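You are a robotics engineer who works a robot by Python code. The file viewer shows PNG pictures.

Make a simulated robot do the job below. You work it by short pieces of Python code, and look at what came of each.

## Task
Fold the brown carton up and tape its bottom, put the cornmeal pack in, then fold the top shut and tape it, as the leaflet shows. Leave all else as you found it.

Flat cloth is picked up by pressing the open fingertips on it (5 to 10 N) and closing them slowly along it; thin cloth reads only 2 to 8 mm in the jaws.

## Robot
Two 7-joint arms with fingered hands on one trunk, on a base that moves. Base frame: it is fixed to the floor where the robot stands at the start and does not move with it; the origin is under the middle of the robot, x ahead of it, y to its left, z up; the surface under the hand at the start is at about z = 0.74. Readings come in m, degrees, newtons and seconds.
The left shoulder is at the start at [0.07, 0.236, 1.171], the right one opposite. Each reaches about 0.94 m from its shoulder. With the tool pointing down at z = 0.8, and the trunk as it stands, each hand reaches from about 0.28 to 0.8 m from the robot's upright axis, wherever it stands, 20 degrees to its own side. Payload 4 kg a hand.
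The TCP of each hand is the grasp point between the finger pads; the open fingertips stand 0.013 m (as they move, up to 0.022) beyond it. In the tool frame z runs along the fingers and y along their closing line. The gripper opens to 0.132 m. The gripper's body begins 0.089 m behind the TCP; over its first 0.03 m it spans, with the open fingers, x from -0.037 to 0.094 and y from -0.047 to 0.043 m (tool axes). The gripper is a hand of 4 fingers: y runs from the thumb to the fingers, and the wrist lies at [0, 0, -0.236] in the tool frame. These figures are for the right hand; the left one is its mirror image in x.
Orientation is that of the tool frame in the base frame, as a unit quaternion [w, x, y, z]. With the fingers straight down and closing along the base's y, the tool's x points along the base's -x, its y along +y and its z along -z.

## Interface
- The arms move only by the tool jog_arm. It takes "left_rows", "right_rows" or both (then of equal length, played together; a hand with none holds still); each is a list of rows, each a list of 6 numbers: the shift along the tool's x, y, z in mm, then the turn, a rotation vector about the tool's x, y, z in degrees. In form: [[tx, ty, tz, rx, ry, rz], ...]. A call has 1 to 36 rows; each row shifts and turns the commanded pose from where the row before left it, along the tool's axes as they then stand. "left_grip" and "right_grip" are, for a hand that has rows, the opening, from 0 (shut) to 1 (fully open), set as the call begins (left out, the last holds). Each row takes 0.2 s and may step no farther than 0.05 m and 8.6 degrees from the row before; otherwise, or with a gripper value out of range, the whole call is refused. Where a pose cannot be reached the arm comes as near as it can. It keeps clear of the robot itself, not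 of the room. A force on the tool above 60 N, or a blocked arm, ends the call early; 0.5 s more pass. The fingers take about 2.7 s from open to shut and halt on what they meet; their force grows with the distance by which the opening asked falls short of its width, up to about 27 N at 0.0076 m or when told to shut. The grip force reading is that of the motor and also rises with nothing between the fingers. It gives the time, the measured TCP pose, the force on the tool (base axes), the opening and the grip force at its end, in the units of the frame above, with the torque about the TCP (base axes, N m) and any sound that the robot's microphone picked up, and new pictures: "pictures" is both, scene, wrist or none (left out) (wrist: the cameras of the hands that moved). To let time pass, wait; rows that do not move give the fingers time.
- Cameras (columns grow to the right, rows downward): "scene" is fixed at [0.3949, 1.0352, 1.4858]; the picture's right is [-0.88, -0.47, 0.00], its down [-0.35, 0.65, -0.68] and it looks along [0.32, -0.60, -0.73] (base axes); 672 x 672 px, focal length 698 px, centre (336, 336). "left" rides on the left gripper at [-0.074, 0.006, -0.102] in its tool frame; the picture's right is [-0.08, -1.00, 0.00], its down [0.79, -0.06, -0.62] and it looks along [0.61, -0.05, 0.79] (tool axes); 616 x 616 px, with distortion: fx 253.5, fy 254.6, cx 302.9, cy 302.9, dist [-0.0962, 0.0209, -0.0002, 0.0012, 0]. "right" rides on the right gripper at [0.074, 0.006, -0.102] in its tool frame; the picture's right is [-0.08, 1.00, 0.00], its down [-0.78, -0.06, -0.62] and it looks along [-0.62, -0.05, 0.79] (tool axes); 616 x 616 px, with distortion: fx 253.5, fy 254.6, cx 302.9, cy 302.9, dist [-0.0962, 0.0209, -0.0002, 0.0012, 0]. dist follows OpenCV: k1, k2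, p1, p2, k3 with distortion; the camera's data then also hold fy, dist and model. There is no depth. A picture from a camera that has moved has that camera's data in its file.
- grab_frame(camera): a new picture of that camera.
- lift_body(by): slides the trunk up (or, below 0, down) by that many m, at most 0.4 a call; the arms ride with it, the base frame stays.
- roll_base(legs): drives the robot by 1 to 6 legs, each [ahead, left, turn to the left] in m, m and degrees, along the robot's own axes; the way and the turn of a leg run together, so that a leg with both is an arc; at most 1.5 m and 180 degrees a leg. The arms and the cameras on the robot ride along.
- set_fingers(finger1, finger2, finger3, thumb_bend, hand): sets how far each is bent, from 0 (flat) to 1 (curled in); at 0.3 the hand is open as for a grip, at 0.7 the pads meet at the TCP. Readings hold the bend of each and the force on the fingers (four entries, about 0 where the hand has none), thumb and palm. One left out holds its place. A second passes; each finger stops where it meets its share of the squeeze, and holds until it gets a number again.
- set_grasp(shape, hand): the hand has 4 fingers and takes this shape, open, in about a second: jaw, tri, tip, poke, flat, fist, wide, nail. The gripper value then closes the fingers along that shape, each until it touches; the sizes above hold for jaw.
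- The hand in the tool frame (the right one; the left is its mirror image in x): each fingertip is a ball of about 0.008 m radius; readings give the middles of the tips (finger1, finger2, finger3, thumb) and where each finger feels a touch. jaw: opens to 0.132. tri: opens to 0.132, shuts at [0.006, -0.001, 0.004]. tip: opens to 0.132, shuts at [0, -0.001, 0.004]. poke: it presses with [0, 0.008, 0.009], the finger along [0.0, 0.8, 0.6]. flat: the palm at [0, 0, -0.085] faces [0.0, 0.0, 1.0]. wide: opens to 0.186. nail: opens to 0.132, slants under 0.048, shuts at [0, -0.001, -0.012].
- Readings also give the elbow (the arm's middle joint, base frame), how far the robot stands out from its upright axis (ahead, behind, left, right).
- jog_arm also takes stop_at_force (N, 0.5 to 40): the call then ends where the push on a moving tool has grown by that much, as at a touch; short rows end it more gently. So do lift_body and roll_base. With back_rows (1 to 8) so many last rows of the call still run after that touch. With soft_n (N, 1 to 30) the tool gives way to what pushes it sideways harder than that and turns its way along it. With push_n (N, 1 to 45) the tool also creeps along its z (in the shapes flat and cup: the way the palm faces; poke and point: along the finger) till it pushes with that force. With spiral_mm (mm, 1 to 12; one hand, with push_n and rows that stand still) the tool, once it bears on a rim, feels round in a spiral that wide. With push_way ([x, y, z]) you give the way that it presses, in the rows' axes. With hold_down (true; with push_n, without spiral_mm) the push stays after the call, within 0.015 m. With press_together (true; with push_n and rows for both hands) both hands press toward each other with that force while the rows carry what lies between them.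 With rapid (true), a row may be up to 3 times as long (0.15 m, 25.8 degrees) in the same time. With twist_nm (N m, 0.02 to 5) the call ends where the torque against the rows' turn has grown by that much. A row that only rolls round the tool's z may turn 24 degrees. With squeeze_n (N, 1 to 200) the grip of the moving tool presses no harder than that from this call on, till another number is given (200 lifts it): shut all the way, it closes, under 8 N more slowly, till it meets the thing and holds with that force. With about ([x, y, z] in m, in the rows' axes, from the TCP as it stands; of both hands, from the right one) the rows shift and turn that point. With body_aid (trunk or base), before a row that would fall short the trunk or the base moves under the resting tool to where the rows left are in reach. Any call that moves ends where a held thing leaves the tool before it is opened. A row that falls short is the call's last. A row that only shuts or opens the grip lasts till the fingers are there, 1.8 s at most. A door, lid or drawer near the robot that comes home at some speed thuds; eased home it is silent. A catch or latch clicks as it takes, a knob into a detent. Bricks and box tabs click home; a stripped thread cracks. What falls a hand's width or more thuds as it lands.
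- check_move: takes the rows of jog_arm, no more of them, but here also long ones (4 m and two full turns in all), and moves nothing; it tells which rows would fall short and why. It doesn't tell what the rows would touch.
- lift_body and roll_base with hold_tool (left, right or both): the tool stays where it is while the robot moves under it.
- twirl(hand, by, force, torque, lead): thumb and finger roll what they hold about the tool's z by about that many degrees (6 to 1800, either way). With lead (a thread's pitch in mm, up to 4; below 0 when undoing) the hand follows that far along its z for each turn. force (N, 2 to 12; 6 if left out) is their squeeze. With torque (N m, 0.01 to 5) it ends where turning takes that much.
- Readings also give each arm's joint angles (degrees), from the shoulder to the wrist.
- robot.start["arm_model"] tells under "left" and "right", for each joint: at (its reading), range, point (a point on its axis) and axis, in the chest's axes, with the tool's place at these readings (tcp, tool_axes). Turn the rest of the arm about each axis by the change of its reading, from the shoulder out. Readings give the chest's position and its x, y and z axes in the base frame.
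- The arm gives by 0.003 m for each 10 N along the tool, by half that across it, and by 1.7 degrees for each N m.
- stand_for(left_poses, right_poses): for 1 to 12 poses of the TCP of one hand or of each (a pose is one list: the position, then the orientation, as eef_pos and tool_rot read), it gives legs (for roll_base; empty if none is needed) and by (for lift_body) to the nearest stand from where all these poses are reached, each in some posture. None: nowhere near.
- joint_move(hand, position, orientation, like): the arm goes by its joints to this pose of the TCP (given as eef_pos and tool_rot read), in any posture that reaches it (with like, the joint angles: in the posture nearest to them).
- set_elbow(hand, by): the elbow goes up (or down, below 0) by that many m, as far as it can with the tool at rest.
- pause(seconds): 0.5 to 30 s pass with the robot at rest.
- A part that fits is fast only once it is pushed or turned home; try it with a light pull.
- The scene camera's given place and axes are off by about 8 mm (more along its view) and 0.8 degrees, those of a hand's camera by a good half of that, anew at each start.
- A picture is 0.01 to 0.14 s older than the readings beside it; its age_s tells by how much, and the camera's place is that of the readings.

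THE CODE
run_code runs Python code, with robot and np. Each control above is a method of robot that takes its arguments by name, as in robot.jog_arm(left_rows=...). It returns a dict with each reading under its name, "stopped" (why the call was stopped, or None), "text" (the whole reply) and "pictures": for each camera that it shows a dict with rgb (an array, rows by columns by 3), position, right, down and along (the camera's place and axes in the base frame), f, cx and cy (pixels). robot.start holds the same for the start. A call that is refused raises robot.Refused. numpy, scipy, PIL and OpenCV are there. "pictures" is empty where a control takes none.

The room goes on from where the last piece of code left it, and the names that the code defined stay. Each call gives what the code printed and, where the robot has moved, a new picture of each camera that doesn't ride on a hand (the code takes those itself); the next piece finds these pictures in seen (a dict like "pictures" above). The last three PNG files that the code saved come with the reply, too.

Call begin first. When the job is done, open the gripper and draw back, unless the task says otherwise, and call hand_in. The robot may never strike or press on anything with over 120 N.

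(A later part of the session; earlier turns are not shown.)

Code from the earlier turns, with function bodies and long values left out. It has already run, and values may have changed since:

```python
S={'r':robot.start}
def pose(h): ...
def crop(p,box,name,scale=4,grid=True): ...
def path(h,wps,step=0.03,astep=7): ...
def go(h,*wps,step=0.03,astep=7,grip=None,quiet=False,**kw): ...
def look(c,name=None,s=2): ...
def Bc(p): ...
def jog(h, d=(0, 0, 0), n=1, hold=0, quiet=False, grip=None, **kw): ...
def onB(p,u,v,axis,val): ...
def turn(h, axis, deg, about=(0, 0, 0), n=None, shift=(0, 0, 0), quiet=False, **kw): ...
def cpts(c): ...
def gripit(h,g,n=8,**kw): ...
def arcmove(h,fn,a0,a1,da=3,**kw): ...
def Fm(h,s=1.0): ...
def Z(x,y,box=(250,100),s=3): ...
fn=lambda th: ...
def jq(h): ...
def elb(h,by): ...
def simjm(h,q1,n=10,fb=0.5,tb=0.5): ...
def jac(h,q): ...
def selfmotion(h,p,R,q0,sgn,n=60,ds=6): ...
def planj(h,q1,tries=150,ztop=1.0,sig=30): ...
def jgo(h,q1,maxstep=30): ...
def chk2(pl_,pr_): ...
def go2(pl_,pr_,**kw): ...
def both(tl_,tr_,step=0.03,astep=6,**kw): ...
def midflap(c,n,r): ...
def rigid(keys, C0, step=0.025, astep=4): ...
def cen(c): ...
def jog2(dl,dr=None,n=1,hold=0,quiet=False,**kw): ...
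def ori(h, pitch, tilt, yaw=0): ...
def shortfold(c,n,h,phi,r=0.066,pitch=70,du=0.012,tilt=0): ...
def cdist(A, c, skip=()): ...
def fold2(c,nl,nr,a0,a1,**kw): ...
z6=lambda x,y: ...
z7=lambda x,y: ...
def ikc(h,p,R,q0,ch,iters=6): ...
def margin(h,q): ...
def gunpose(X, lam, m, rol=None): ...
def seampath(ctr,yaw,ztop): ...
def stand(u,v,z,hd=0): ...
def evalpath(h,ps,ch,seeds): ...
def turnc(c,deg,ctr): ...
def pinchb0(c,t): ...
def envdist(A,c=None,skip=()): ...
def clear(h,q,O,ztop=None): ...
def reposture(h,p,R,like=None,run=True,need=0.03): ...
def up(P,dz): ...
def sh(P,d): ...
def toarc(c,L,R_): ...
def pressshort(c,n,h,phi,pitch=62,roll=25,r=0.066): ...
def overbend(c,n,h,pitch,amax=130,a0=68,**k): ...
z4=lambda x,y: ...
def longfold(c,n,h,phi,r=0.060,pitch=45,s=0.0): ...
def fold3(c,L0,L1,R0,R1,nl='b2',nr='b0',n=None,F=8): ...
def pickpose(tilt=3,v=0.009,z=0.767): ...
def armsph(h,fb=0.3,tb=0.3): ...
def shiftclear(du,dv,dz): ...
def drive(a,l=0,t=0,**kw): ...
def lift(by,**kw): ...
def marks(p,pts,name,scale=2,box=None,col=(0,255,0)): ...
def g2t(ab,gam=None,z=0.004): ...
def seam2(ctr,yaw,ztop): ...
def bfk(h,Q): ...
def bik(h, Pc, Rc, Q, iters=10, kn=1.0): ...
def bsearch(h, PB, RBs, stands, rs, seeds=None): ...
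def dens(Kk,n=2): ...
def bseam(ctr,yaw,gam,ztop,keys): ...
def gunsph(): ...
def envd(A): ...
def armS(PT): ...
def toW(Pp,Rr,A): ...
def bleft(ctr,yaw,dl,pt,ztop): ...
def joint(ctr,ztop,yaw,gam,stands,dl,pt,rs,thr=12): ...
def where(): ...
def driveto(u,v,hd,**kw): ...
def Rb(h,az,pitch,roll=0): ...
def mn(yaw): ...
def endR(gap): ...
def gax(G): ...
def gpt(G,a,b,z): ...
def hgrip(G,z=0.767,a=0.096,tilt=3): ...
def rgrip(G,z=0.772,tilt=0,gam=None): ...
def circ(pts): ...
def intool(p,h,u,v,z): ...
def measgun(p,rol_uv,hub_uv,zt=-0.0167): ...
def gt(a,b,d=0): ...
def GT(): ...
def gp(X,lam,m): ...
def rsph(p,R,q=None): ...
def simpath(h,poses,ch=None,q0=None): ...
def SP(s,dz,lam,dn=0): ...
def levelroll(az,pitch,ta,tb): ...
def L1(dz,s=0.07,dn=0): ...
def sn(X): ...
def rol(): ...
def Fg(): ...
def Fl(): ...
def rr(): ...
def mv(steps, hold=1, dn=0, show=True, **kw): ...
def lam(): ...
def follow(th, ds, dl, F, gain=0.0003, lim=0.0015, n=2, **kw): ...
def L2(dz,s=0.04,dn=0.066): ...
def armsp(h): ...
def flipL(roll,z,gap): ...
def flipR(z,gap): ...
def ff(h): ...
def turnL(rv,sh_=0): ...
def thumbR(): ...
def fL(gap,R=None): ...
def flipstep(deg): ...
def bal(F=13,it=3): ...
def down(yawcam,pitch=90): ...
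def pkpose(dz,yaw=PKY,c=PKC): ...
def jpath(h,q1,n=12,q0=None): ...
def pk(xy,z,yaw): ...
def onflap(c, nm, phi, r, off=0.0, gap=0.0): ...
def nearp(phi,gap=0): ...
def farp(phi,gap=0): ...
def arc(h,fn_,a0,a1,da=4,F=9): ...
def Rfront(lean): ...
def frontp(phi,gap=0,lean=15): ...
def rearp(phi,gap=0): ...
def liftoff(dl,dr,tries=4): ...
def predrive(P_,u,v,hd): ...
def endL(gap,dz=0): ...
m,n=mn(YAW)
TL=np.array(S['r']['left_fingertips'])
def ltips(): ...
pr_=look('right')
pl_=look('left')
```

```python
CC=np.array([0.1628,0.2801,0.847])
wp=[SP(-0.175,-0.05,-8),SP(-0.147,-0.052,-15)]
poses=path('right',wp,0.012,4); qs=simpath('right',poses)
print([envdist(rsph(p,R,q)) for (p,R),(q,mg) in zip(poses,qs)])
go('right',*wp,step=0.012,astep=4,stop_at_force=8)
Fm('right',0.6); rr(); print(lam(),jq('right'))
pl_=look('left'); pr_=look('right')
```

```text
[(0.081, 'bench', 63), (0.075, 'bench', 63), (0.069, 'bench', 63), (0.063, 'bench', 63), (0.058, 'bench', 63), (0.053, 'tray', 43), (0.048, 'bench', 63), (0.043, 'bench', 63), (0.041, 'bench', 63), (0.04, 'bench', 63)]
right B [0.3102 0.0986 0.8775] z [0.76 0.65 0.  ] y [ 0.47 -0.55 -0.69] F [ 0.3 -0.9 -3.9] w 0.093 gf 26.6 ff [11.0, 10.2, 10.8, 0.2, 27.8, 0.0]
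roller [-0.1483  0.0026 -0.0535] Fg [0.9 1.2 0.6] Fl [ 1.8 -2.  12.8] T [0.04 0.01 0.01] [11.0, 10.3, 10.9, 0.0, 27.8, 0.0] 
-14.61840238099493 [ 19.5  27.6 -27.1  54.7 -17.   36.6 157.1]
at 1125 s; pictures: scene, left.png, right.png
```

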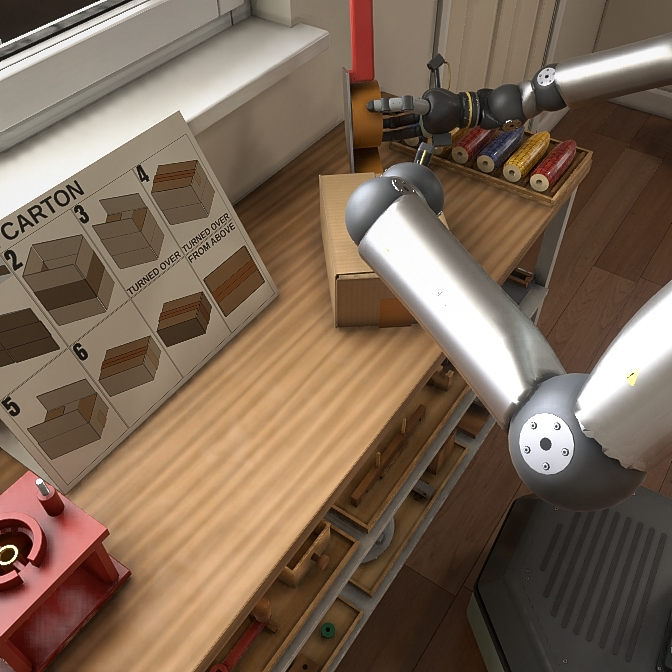

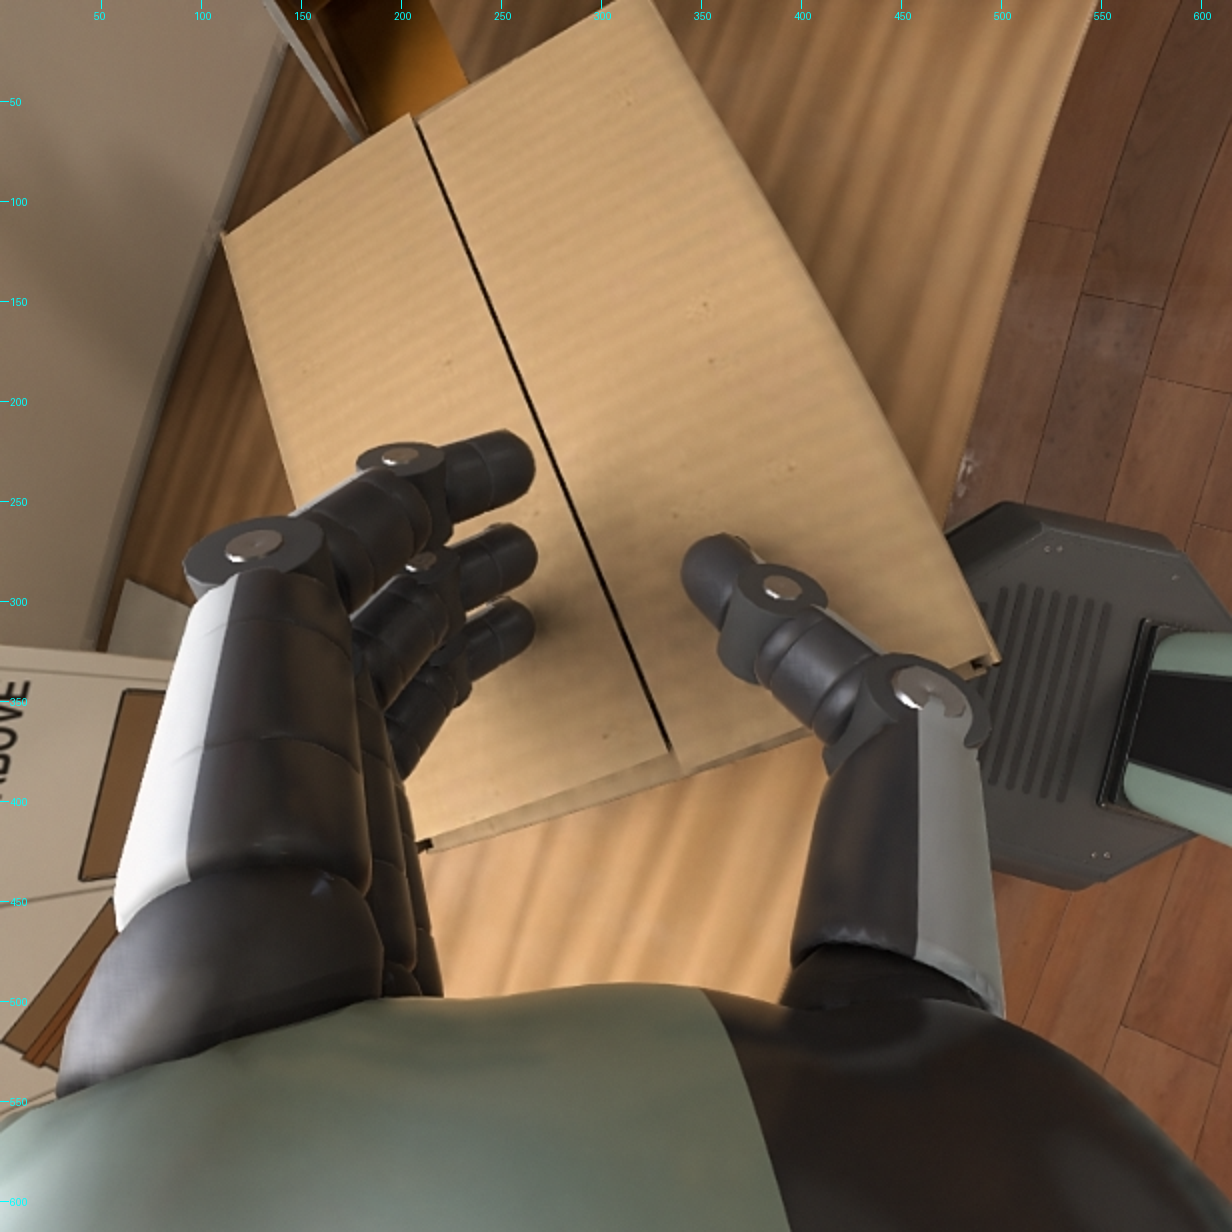

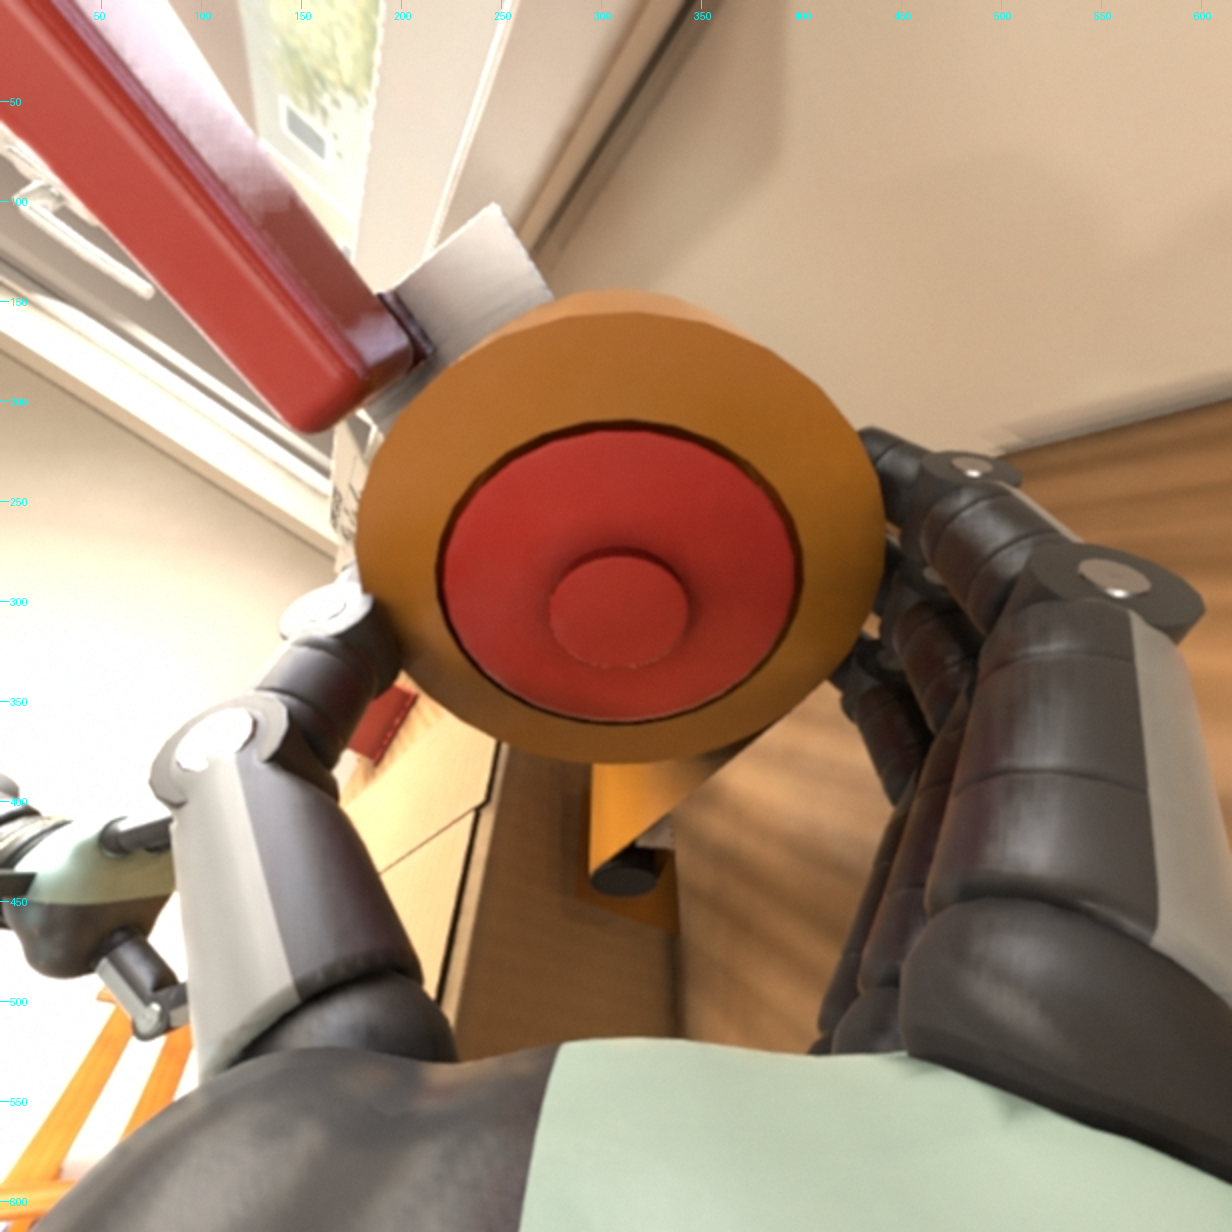

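```python
mv([(0.004,0,0)],dn=-0.0015)
for i in range(10):
    if -Fg()[0]>4.2: break
    mv([(0.002 if -Fg()[0]<1.5 else 0.001,0,0)])
pr_=look('right'); crop(pr_,(200,360,380,520),'rc.png',6)
```

```text
roller [-0.1446 -0.0004 -0.052 ] Fg [-0.   0.7 -0.2] Fl [ 2.  -2.2 13.4] T [ 0.05  0.02 -0.05] [10.9, 10.2, 10.8, 0.0, 27.8, 0.0] 
roller [-0.1416  0.0001 -0.0515] Fg [-0.7 -0.1  0. ] Fl [ 1.1 -2.3 13.3] T [ 0.03  0.02 -0.01] [10.9, 10.2, 10.9, 0.0, 27.8, 0.1] 
roller [-0.1398 -0.0018 -0.0515] Fg [-0.   0.2 -0.2] Fl [ 2.  -2.  12.9] T [ 0.04 -0.01 -0.01] [11.0, 10.2, 10.9, 0.0, 27.8, 0.1] 
roller [-0.1385  0.0004 -0.0516] Fg [-0.1  0.7  0.1] Fl [ 2.  -2.3 12.5] T [0.04 0.03 0.01] [11.0, 10.1, 10.8, 0.1, 27.8, 0.0] 
roller [-0.1359  0.0008 -0.0512] Fg [-0.3  0.6 -0.2] Fl [ 1.8 -1.9 13.7] T [ 0.06 -0.02 -0.03] [11.2, 10.1, 10.7, 0.0, 27.7, 0.0] 
roller [-0.1354  0.0004 -0.0531] Fg [-2.   0.5 -0.3] Fl [ 2.  -1.  14.1] T [ 0.08 -0.2  -0.04] [11.9, 10.6, 10.6, 0.0, 26.9, 0.0] 
roller [-0.1352  0.0005 -0.0536] Fg [-2.7  0.2  0.8] Fl [ 1.8 -1.8 13.6] T [ 0.07 -0.26 -0.04] [12.0, 10.6, 10.6, 0.0, 26.8, 0.0] 
roller [-0.1343  0.0006 -0.0519] Fg [-4.3 -1.2  0.5] Fl [ 1.6 -1.5 12.4] T [ 0.04 -0.27 -0.04] [12.2, 10.7, 10.5, 0.1, 26.6, 0.1]
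at 1130 s; pictures: scene, right.png, rc.png
```

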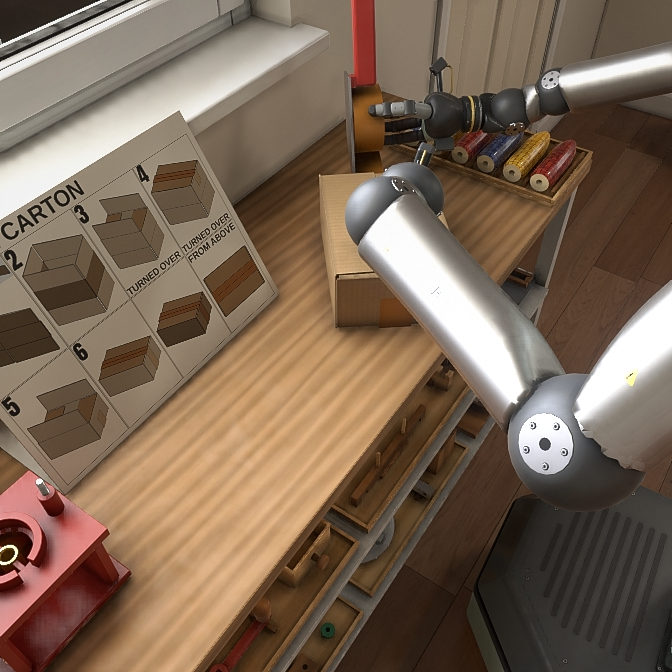

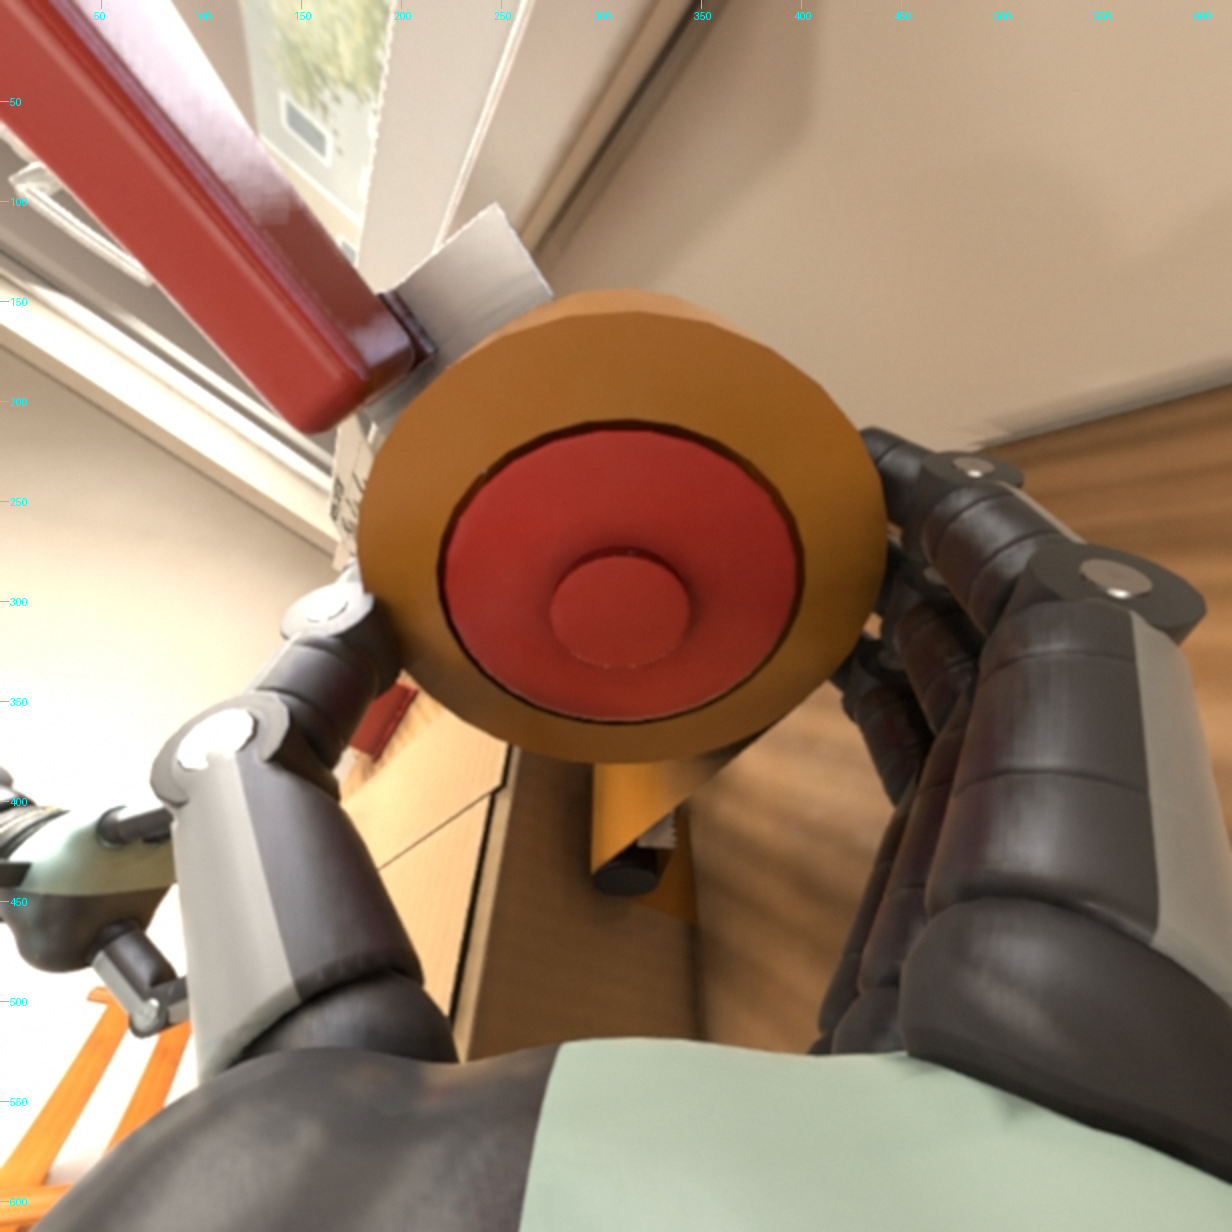

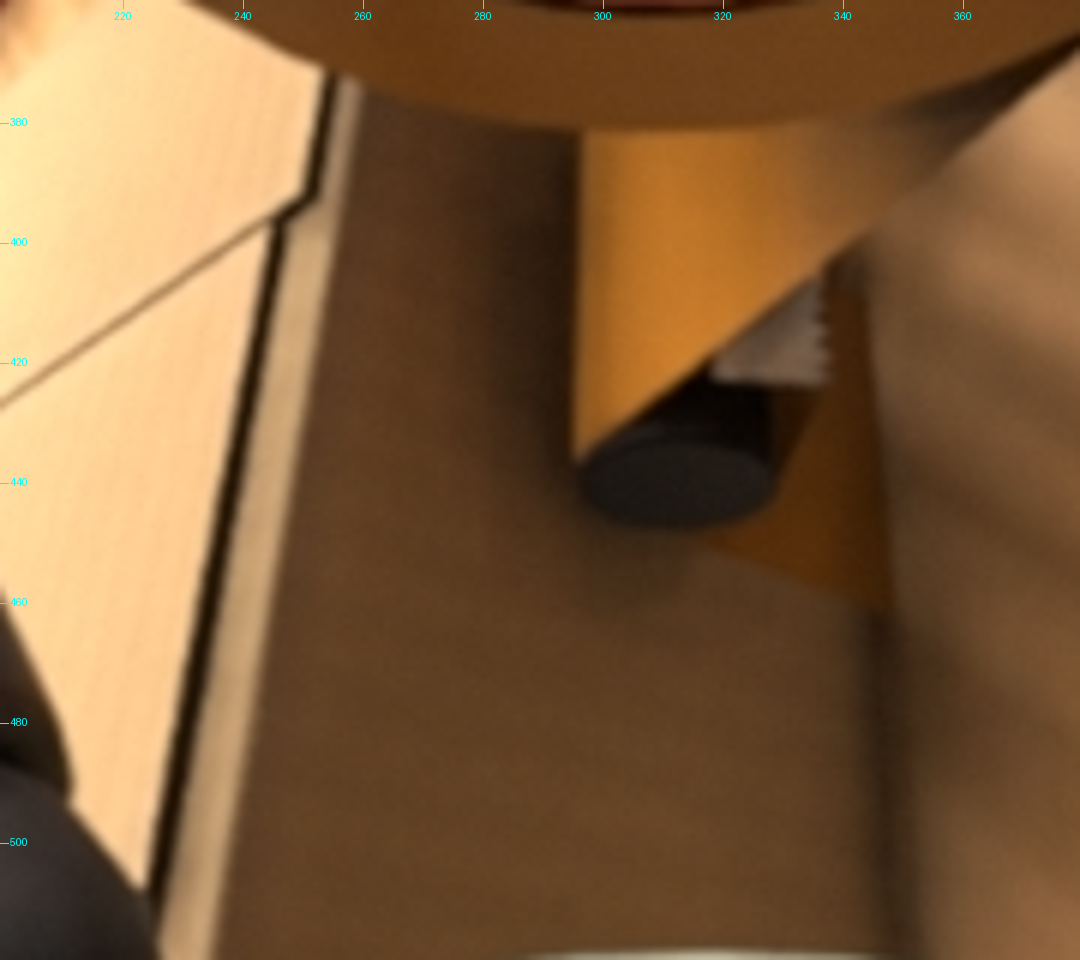

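```python
mv([(0.0008,0,0)],hold=2)
for i in range(3):
    follow(0,0.005,0,5,gain=0.0005)
pr_=look('right'); crop(pr_,(200,360,380,520),'rc.png',6)
```

```text
>> heard: rip
roller [-0.1355  0.0006 -0.0527] Fg [-5.4 -0.5 -0.1] Fl [ 2.8 -1.8 13.8] T [ 0.05 -0.38 -0.13] [12.6, 10.8, 10.7, 0.0, 26.3, 0.0] 
roller [-0.1356  0.0012 -0.0481] Fg [-4.6  0.4 -1.1] Fl [ 2.3 -2.5 14.4] T [ 0.08 -0.45 -0.11] [12.6, 10.9, 10.7, 0.1, 26.2, 0.0] 
roller [-0.1351 -0.0001 -0.0444] Fg [-4.4 -0.4  0.3] Fl [ 3.2 -1.8 13.1] T [ 0.08 -0.45 -0.11] [12.7, 10.8, 10.9, 0.0, 26.1, 0.0] 
>> heard: rip
roller [-0.1343  0.0012 -0.0381] Fg [-4.8  0.  -0.2] Fl [ 3.3 -1.5 14.8] T [ 0.12 -0.48 -0.1 ] [12.8, 10.8, 10.7, 0.0, 26.1, 0.0]
at 1133 s; pictures: scene, right.png, rc.png
```

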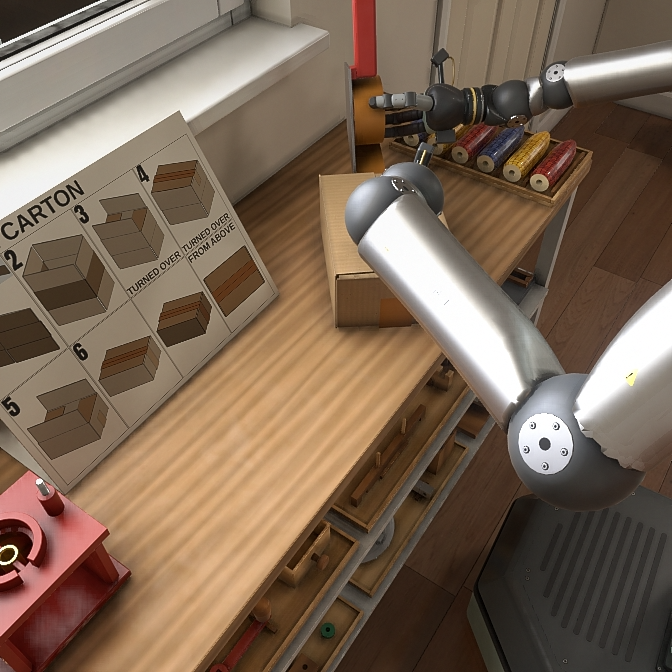

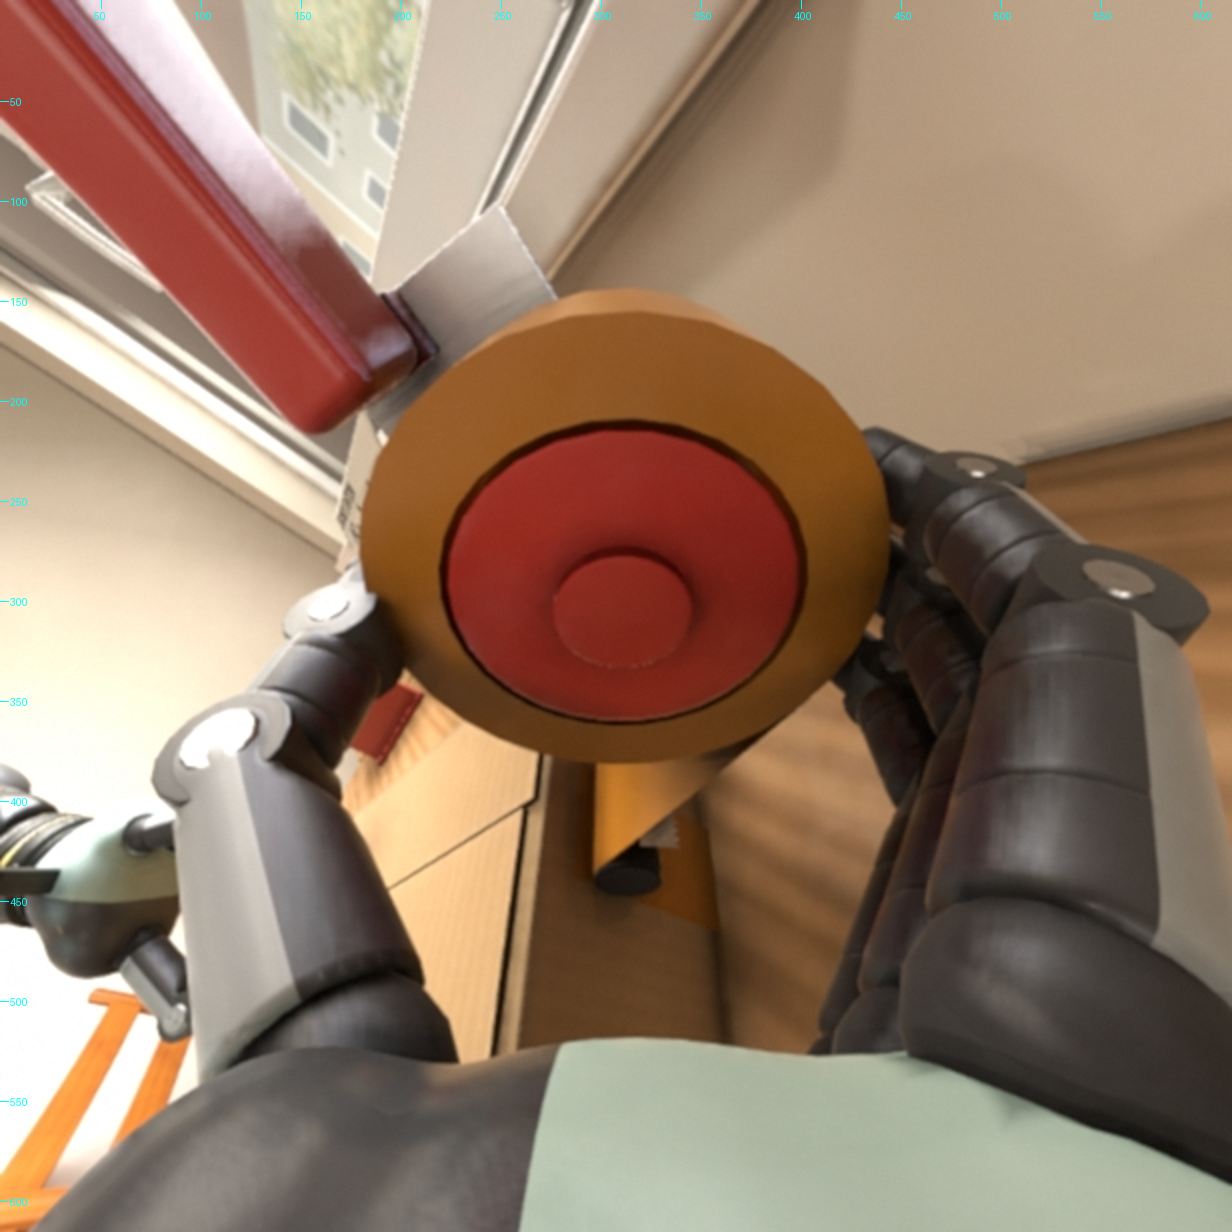

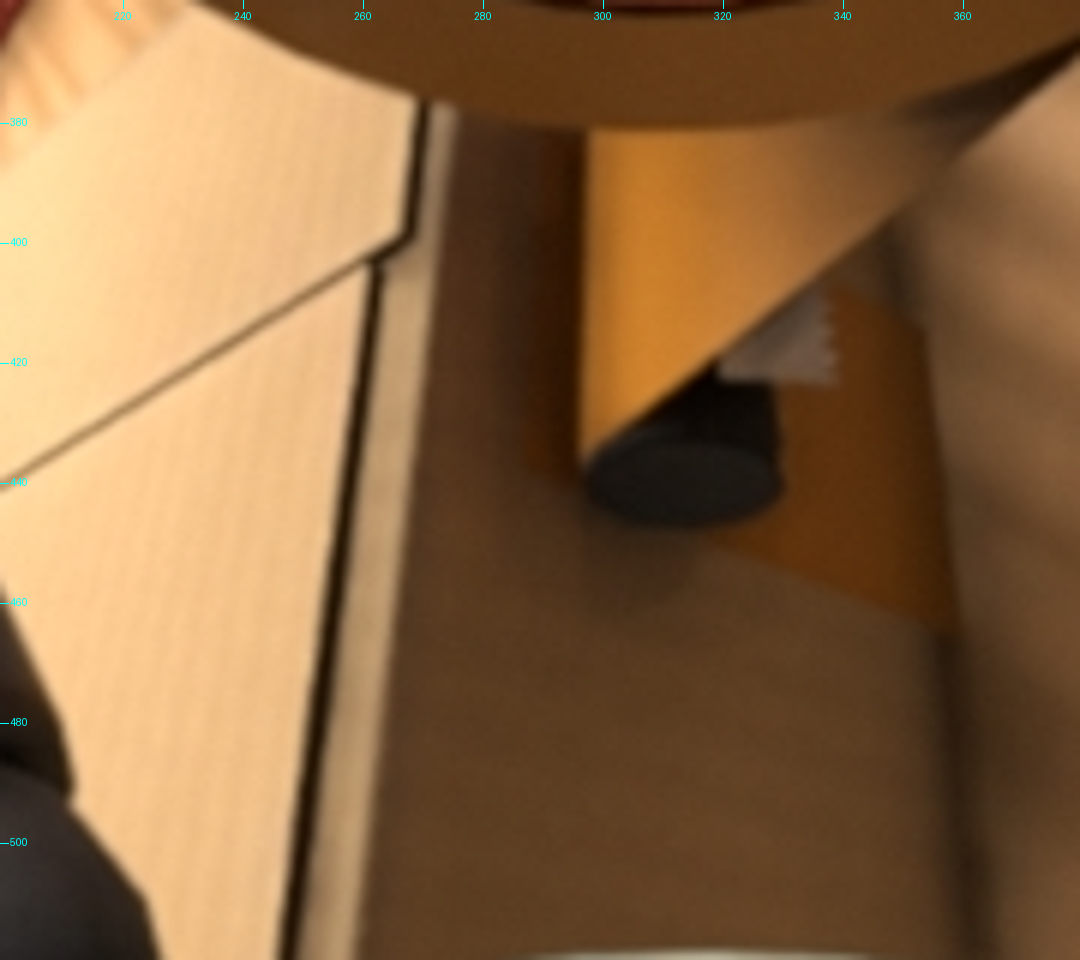

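```python
for i in range(8):
    dz=sn(rol())[2]
    if dz>-0.008: break
    follow(0,min(0.0065,-0.0065-dz),0,5.2,gain=0.0005)
print(lam())
for th in (8,20,33,46,59,72,84):
    r=follow(th,0.0036,3,5.5,gain=0.0005)
    if r['stopped']: break
print(lam())
pl_=look('left'); pr_=look('right'); crop(pr_,(200,360,380,520),'rc.png',6)
```

```text
roller [-0.1353  0.0011 -0.0303] Fg [-5.9 -1.6 -0.7] Fl [ 3.3 -1.5 14.2] T [ 0.11 -0.47 -0.1 ] [12.9, 10.9, 10.7, 0.0, 26.2, 0.0] 
roller [-0.1346  0.0004 -0.0253] Fg [-5.   0.4 -1.7] Fl [ 3.6 -0.7 14.6] T [ 0.06 -0.48 -0.09] [13.0, 11.1, 10.8, 0.0, 26.0, 0.1] 
>> heard: rip
roller [-0.1355 -0.0003 -0.0182] Fg [-5.3 -0.1 -0.1] Fl [ 2.1 -2.  14.5] T [ 0.09 -0.49 -0.09] [12.9, 10.9, 10.8, 0.0, 26.1, 0.0] 
roller [-0.1349 -0.0008 -0.0139] Fg [-4.   0.2 -0.4] Fl [ 3.5 -1.5 14.6] T [ 0.07 -0.47 -0.07] [12.8, 10.9, 10.9, 0.1, 26.1, 0.0] 
roller [-0.1332  0.0004 -0.0047] Fg [-4.4 -1.4  1.6] Fl [ 2.9 -1.3 13. ] T [ 0.06 -0.24 -0.09] [11.7, 9.9, 10.8, 0.0, 26.0, 0.0] 
-14.1149605208171
>> heard: rip
roller [-0.1302  0.0006 -0.0004] Fg [-2.7 -0.5  2. ] Fl [ 1.4 -1.6 13.6] T [-0.   -0.01  0.  ] [10.7, 9.8, 10.9, 0.1, 26.9, 0.0] 
roller [-0.1285  0.0002  0.0023] Fg [-2.7  0.   2.3] Fl [ 2.2 -1.1 13.9] T [ 0.01 -0.15 -0.03] [11.0, 9.9, 10.7, 0.0, 26.5, 0.0] 
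roller [-0.1245  0.0019  0.0052] Fg [-1.   0.5  3.4] Fl [ 2.4 -1.3 13.3] T [ 0.    0.   -0.05] [10.5, 9.8, 10.9, 0.0, 27.2, 0.0] 
roller [-0.1203  0.0014  0.0065] Fg [-0.1  0.4  1.4] Fl [ 1.3 -1.2 13.1] T [-0.01  0.07 -0.03] [10.1, 9.9, 11.1, 0.0, 27.9, 0.0] 
roller [-0.1179  0.0009  0.0074] Fg [-0.4 -0.3  2.8] Fl [ 1.9 -1.2 13.7] T [-0.01  0.12 -0.01] [10.1, 9.8, 11.0, 0.0, 28.4, 0.0] 
roller [-0.1129  0.0003  0.0069] Fg [0.1 0.8 3.2] Fl [ 1.5 -1.  13.7] T [-0.04  0.12 -0.02] [10.1, 9.7, 11.1, 0.0, 28.7, 0.0] 
roller [-0.1115  0.0005  0.0062] Fg [ 0.1 -0.8  5.7] Fl [ 1.6 -1.3 13.3] T [0.   0.21 0.01] [10.2, 9.8, 10.8, 0.0, 29.2, 0.1] 
6.064665132168486
at 1144 s; pictures: scene, left.png, right.png, rc.png
```

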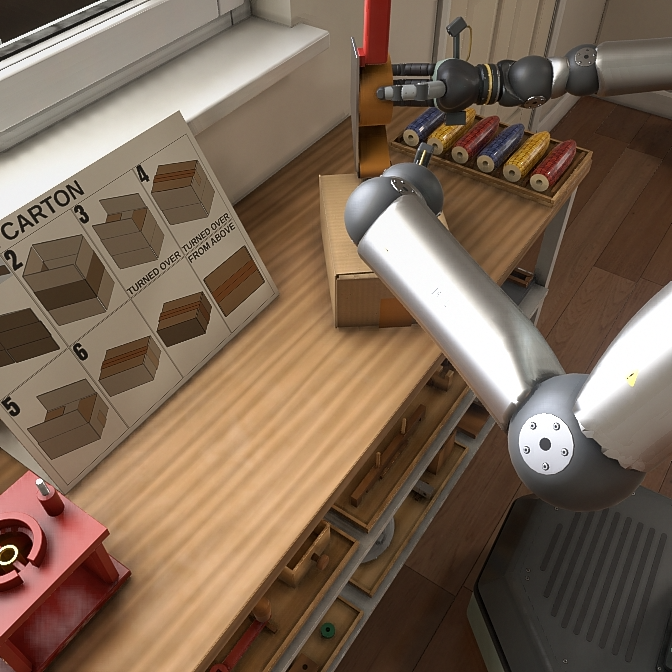

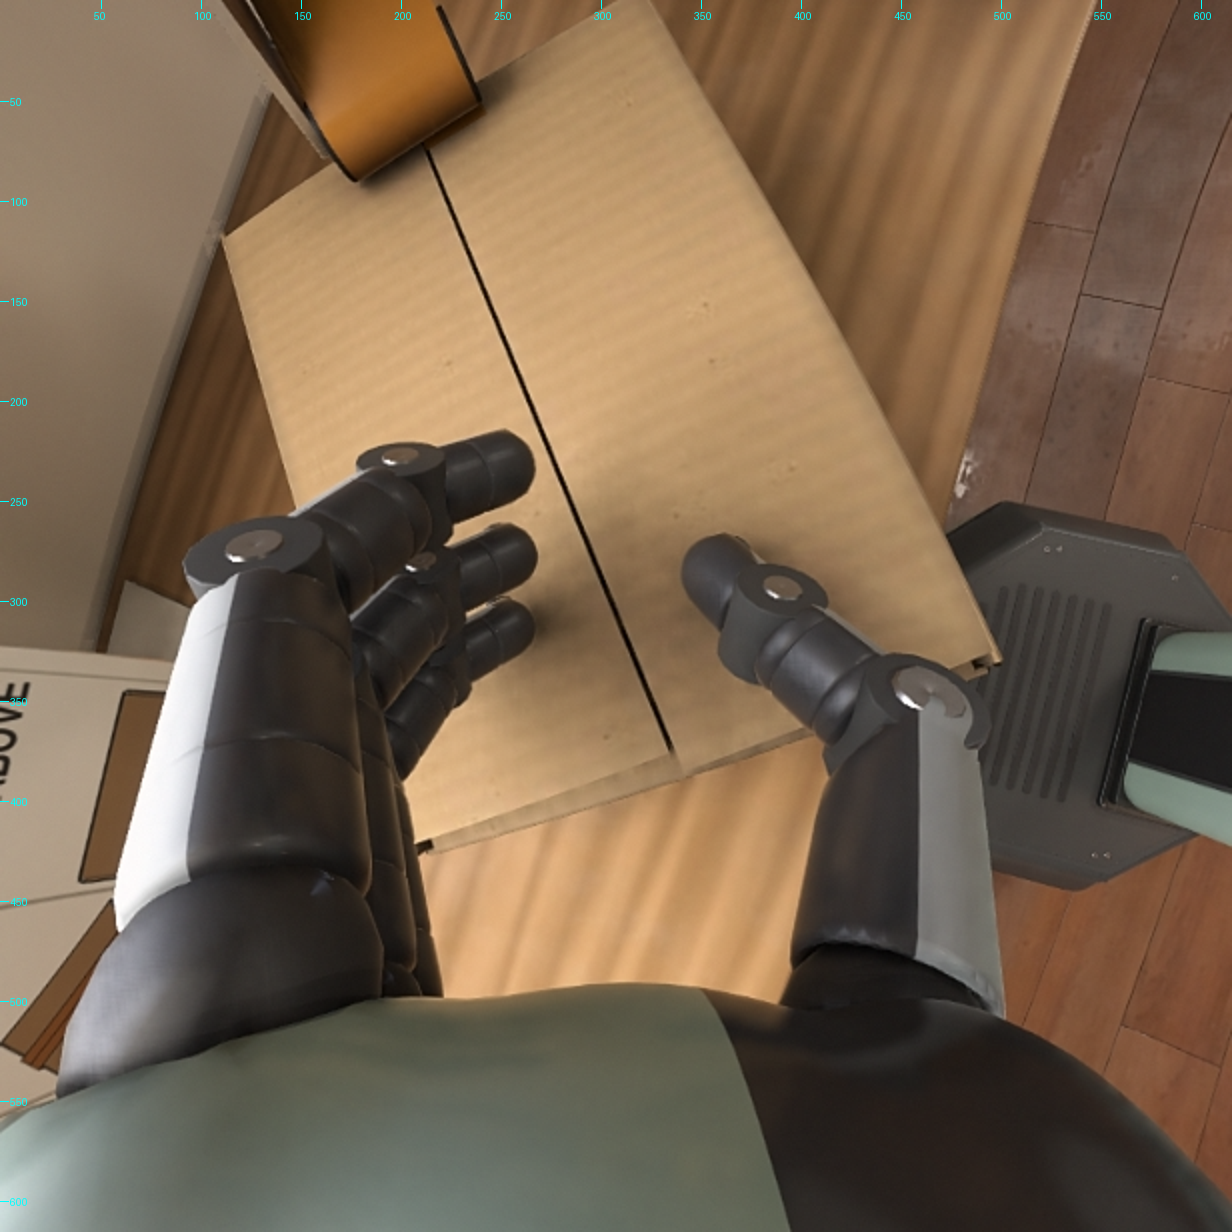

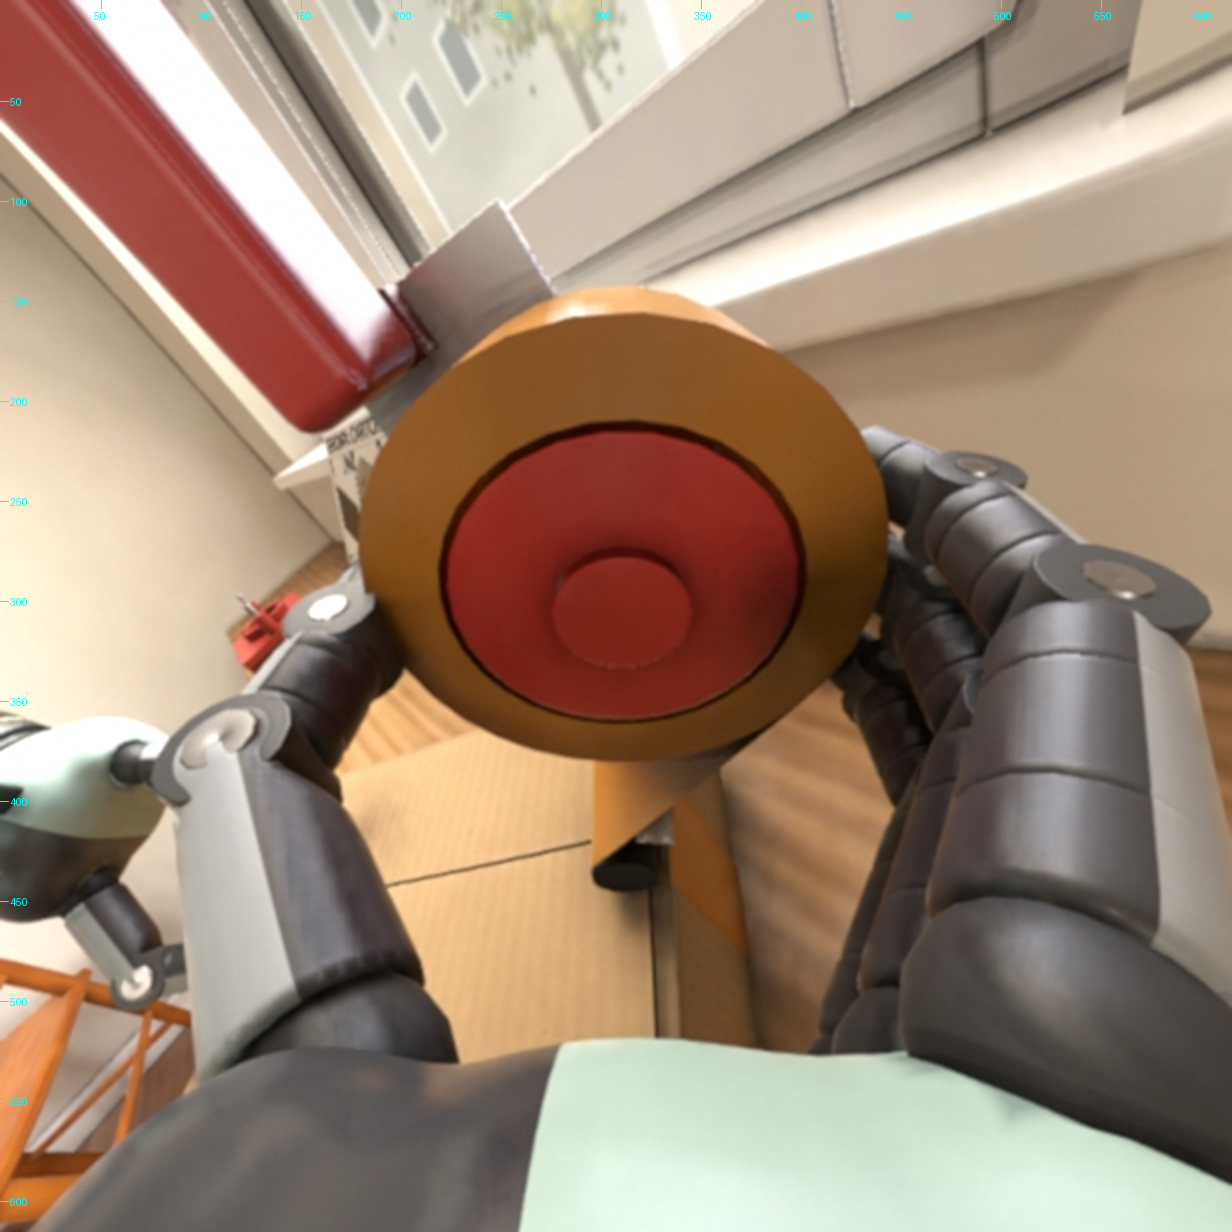

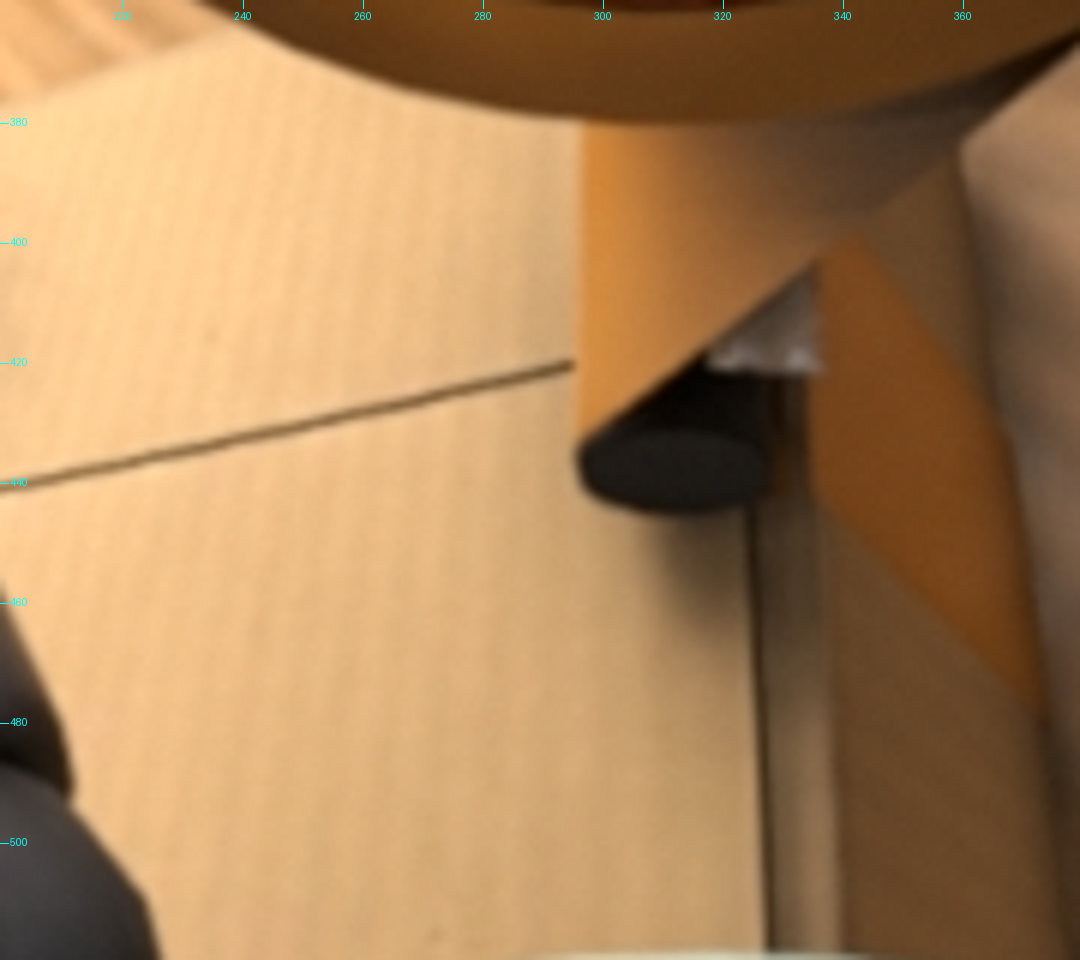

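```python
for i in range(3):
    r=follow(90,0.006,1.5,7,gain=0.0004)
for i in range(9):
    if sn(rol())[0]>-0.042 or r['stopped']: break
    r=follow(90,0.008,0,9)
print(lam())
pl_=look('left'); pr_=look('right'); crop(pr_,(240,360,420,520),'rc.png',6)
```

```text
roller [-0.1028  0.0005  0.0072] Fg [-0.6 -0.4  7.2] Fl [ 1.9 -2.3 13.7] T [-0.03  0.19  0.02] [10.2, 9.9, 10.8, 0.0, 29.5, 0.0] 
>> heard: rip
roller [-0.0979 -0.0009  0.0069] Fg [-0.6 -1.   5.9] Fl [ 2.1 -2.2 12.4] T [-0.05  0.16  0.01] [10.3, 9.9, 10.9, 0.0, 29.3, 0.0] 
roller [-0.0913 -0.0005  0.0062] Fg [-0.8  0.3  7. ] Fl [ 1.2 -2.5 13.9] T [-0.01  0.25 -0.03] [10.3, 9.8, 10.8, 0.0, 29.6, 0.0] 
roller [-0.0847  0.0019  0.0069] Fg [-0.7 -0.6 10.2] Fl [ 0.2 -1.3 13.2] T [-0.02  0.25  0.  ] [10.5, 9.7, 10.5, 0.1, 29.8, 0.1] 
>> heard: rip
roller [-0.0754  0.0011  0.0068] Fg [-1.7 -0.4  8.4] Fl [ 0.6 -1.9 13.6] T [-0.03  0.19  0.03] [10.4, 9.8, 10.7, 0.1, 29.6, 0.0] 
roller [-0.0696  0.0013  0.0075] Fg [-1.  -0.4  8.1] Fl [ 0.2 -0.7 12.6] T [-0.04  0.2  -0.01] [10.4, 9.9, 10.8, 0.1, 29.7, 0.0] 
>> heard: rip
roller [-0.0602  0.0016  0.0071] Fg [-0.8 -0.1  8.9] Fl [-0.2 -1.1 14. ] T [-0.04  0.2  -0.02] [10.6, 9.8, 10.7, 0.1, 29.8, 0.0] 
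roller [-0.0522  0.0003  0.0075] Fg [-1.  -0.4  8.9] Fl [ 0.6 -1.1 12.4] T [-0.06  0.19  0.01] [10.5, 9.9, 10.6, 0.1, 29.8, 0.0] 
roller [-0.0445  0.001   0.0069] Fg [-0.7  0.1 10.3] Fl [ 1.5 -1.2 13.4] T [-0.06  0.24  0.02] [10.7, 9.4, 10.6, 0.1, 29.4, 0.0] 
>> heard: rip
roller [-0.0369  0.0006  0.0059] Fg [-1.2 -0.8  9.7] Fl [-0.3 -1.9 13. ] T [-0.05  0.2  -0.01] [10.6, 9.4, 10.7, 0.0, 29.2, 0.0] 
10.702812392784832
at 1152 s; pictures: scene, left.png, right.png, rc.png
```

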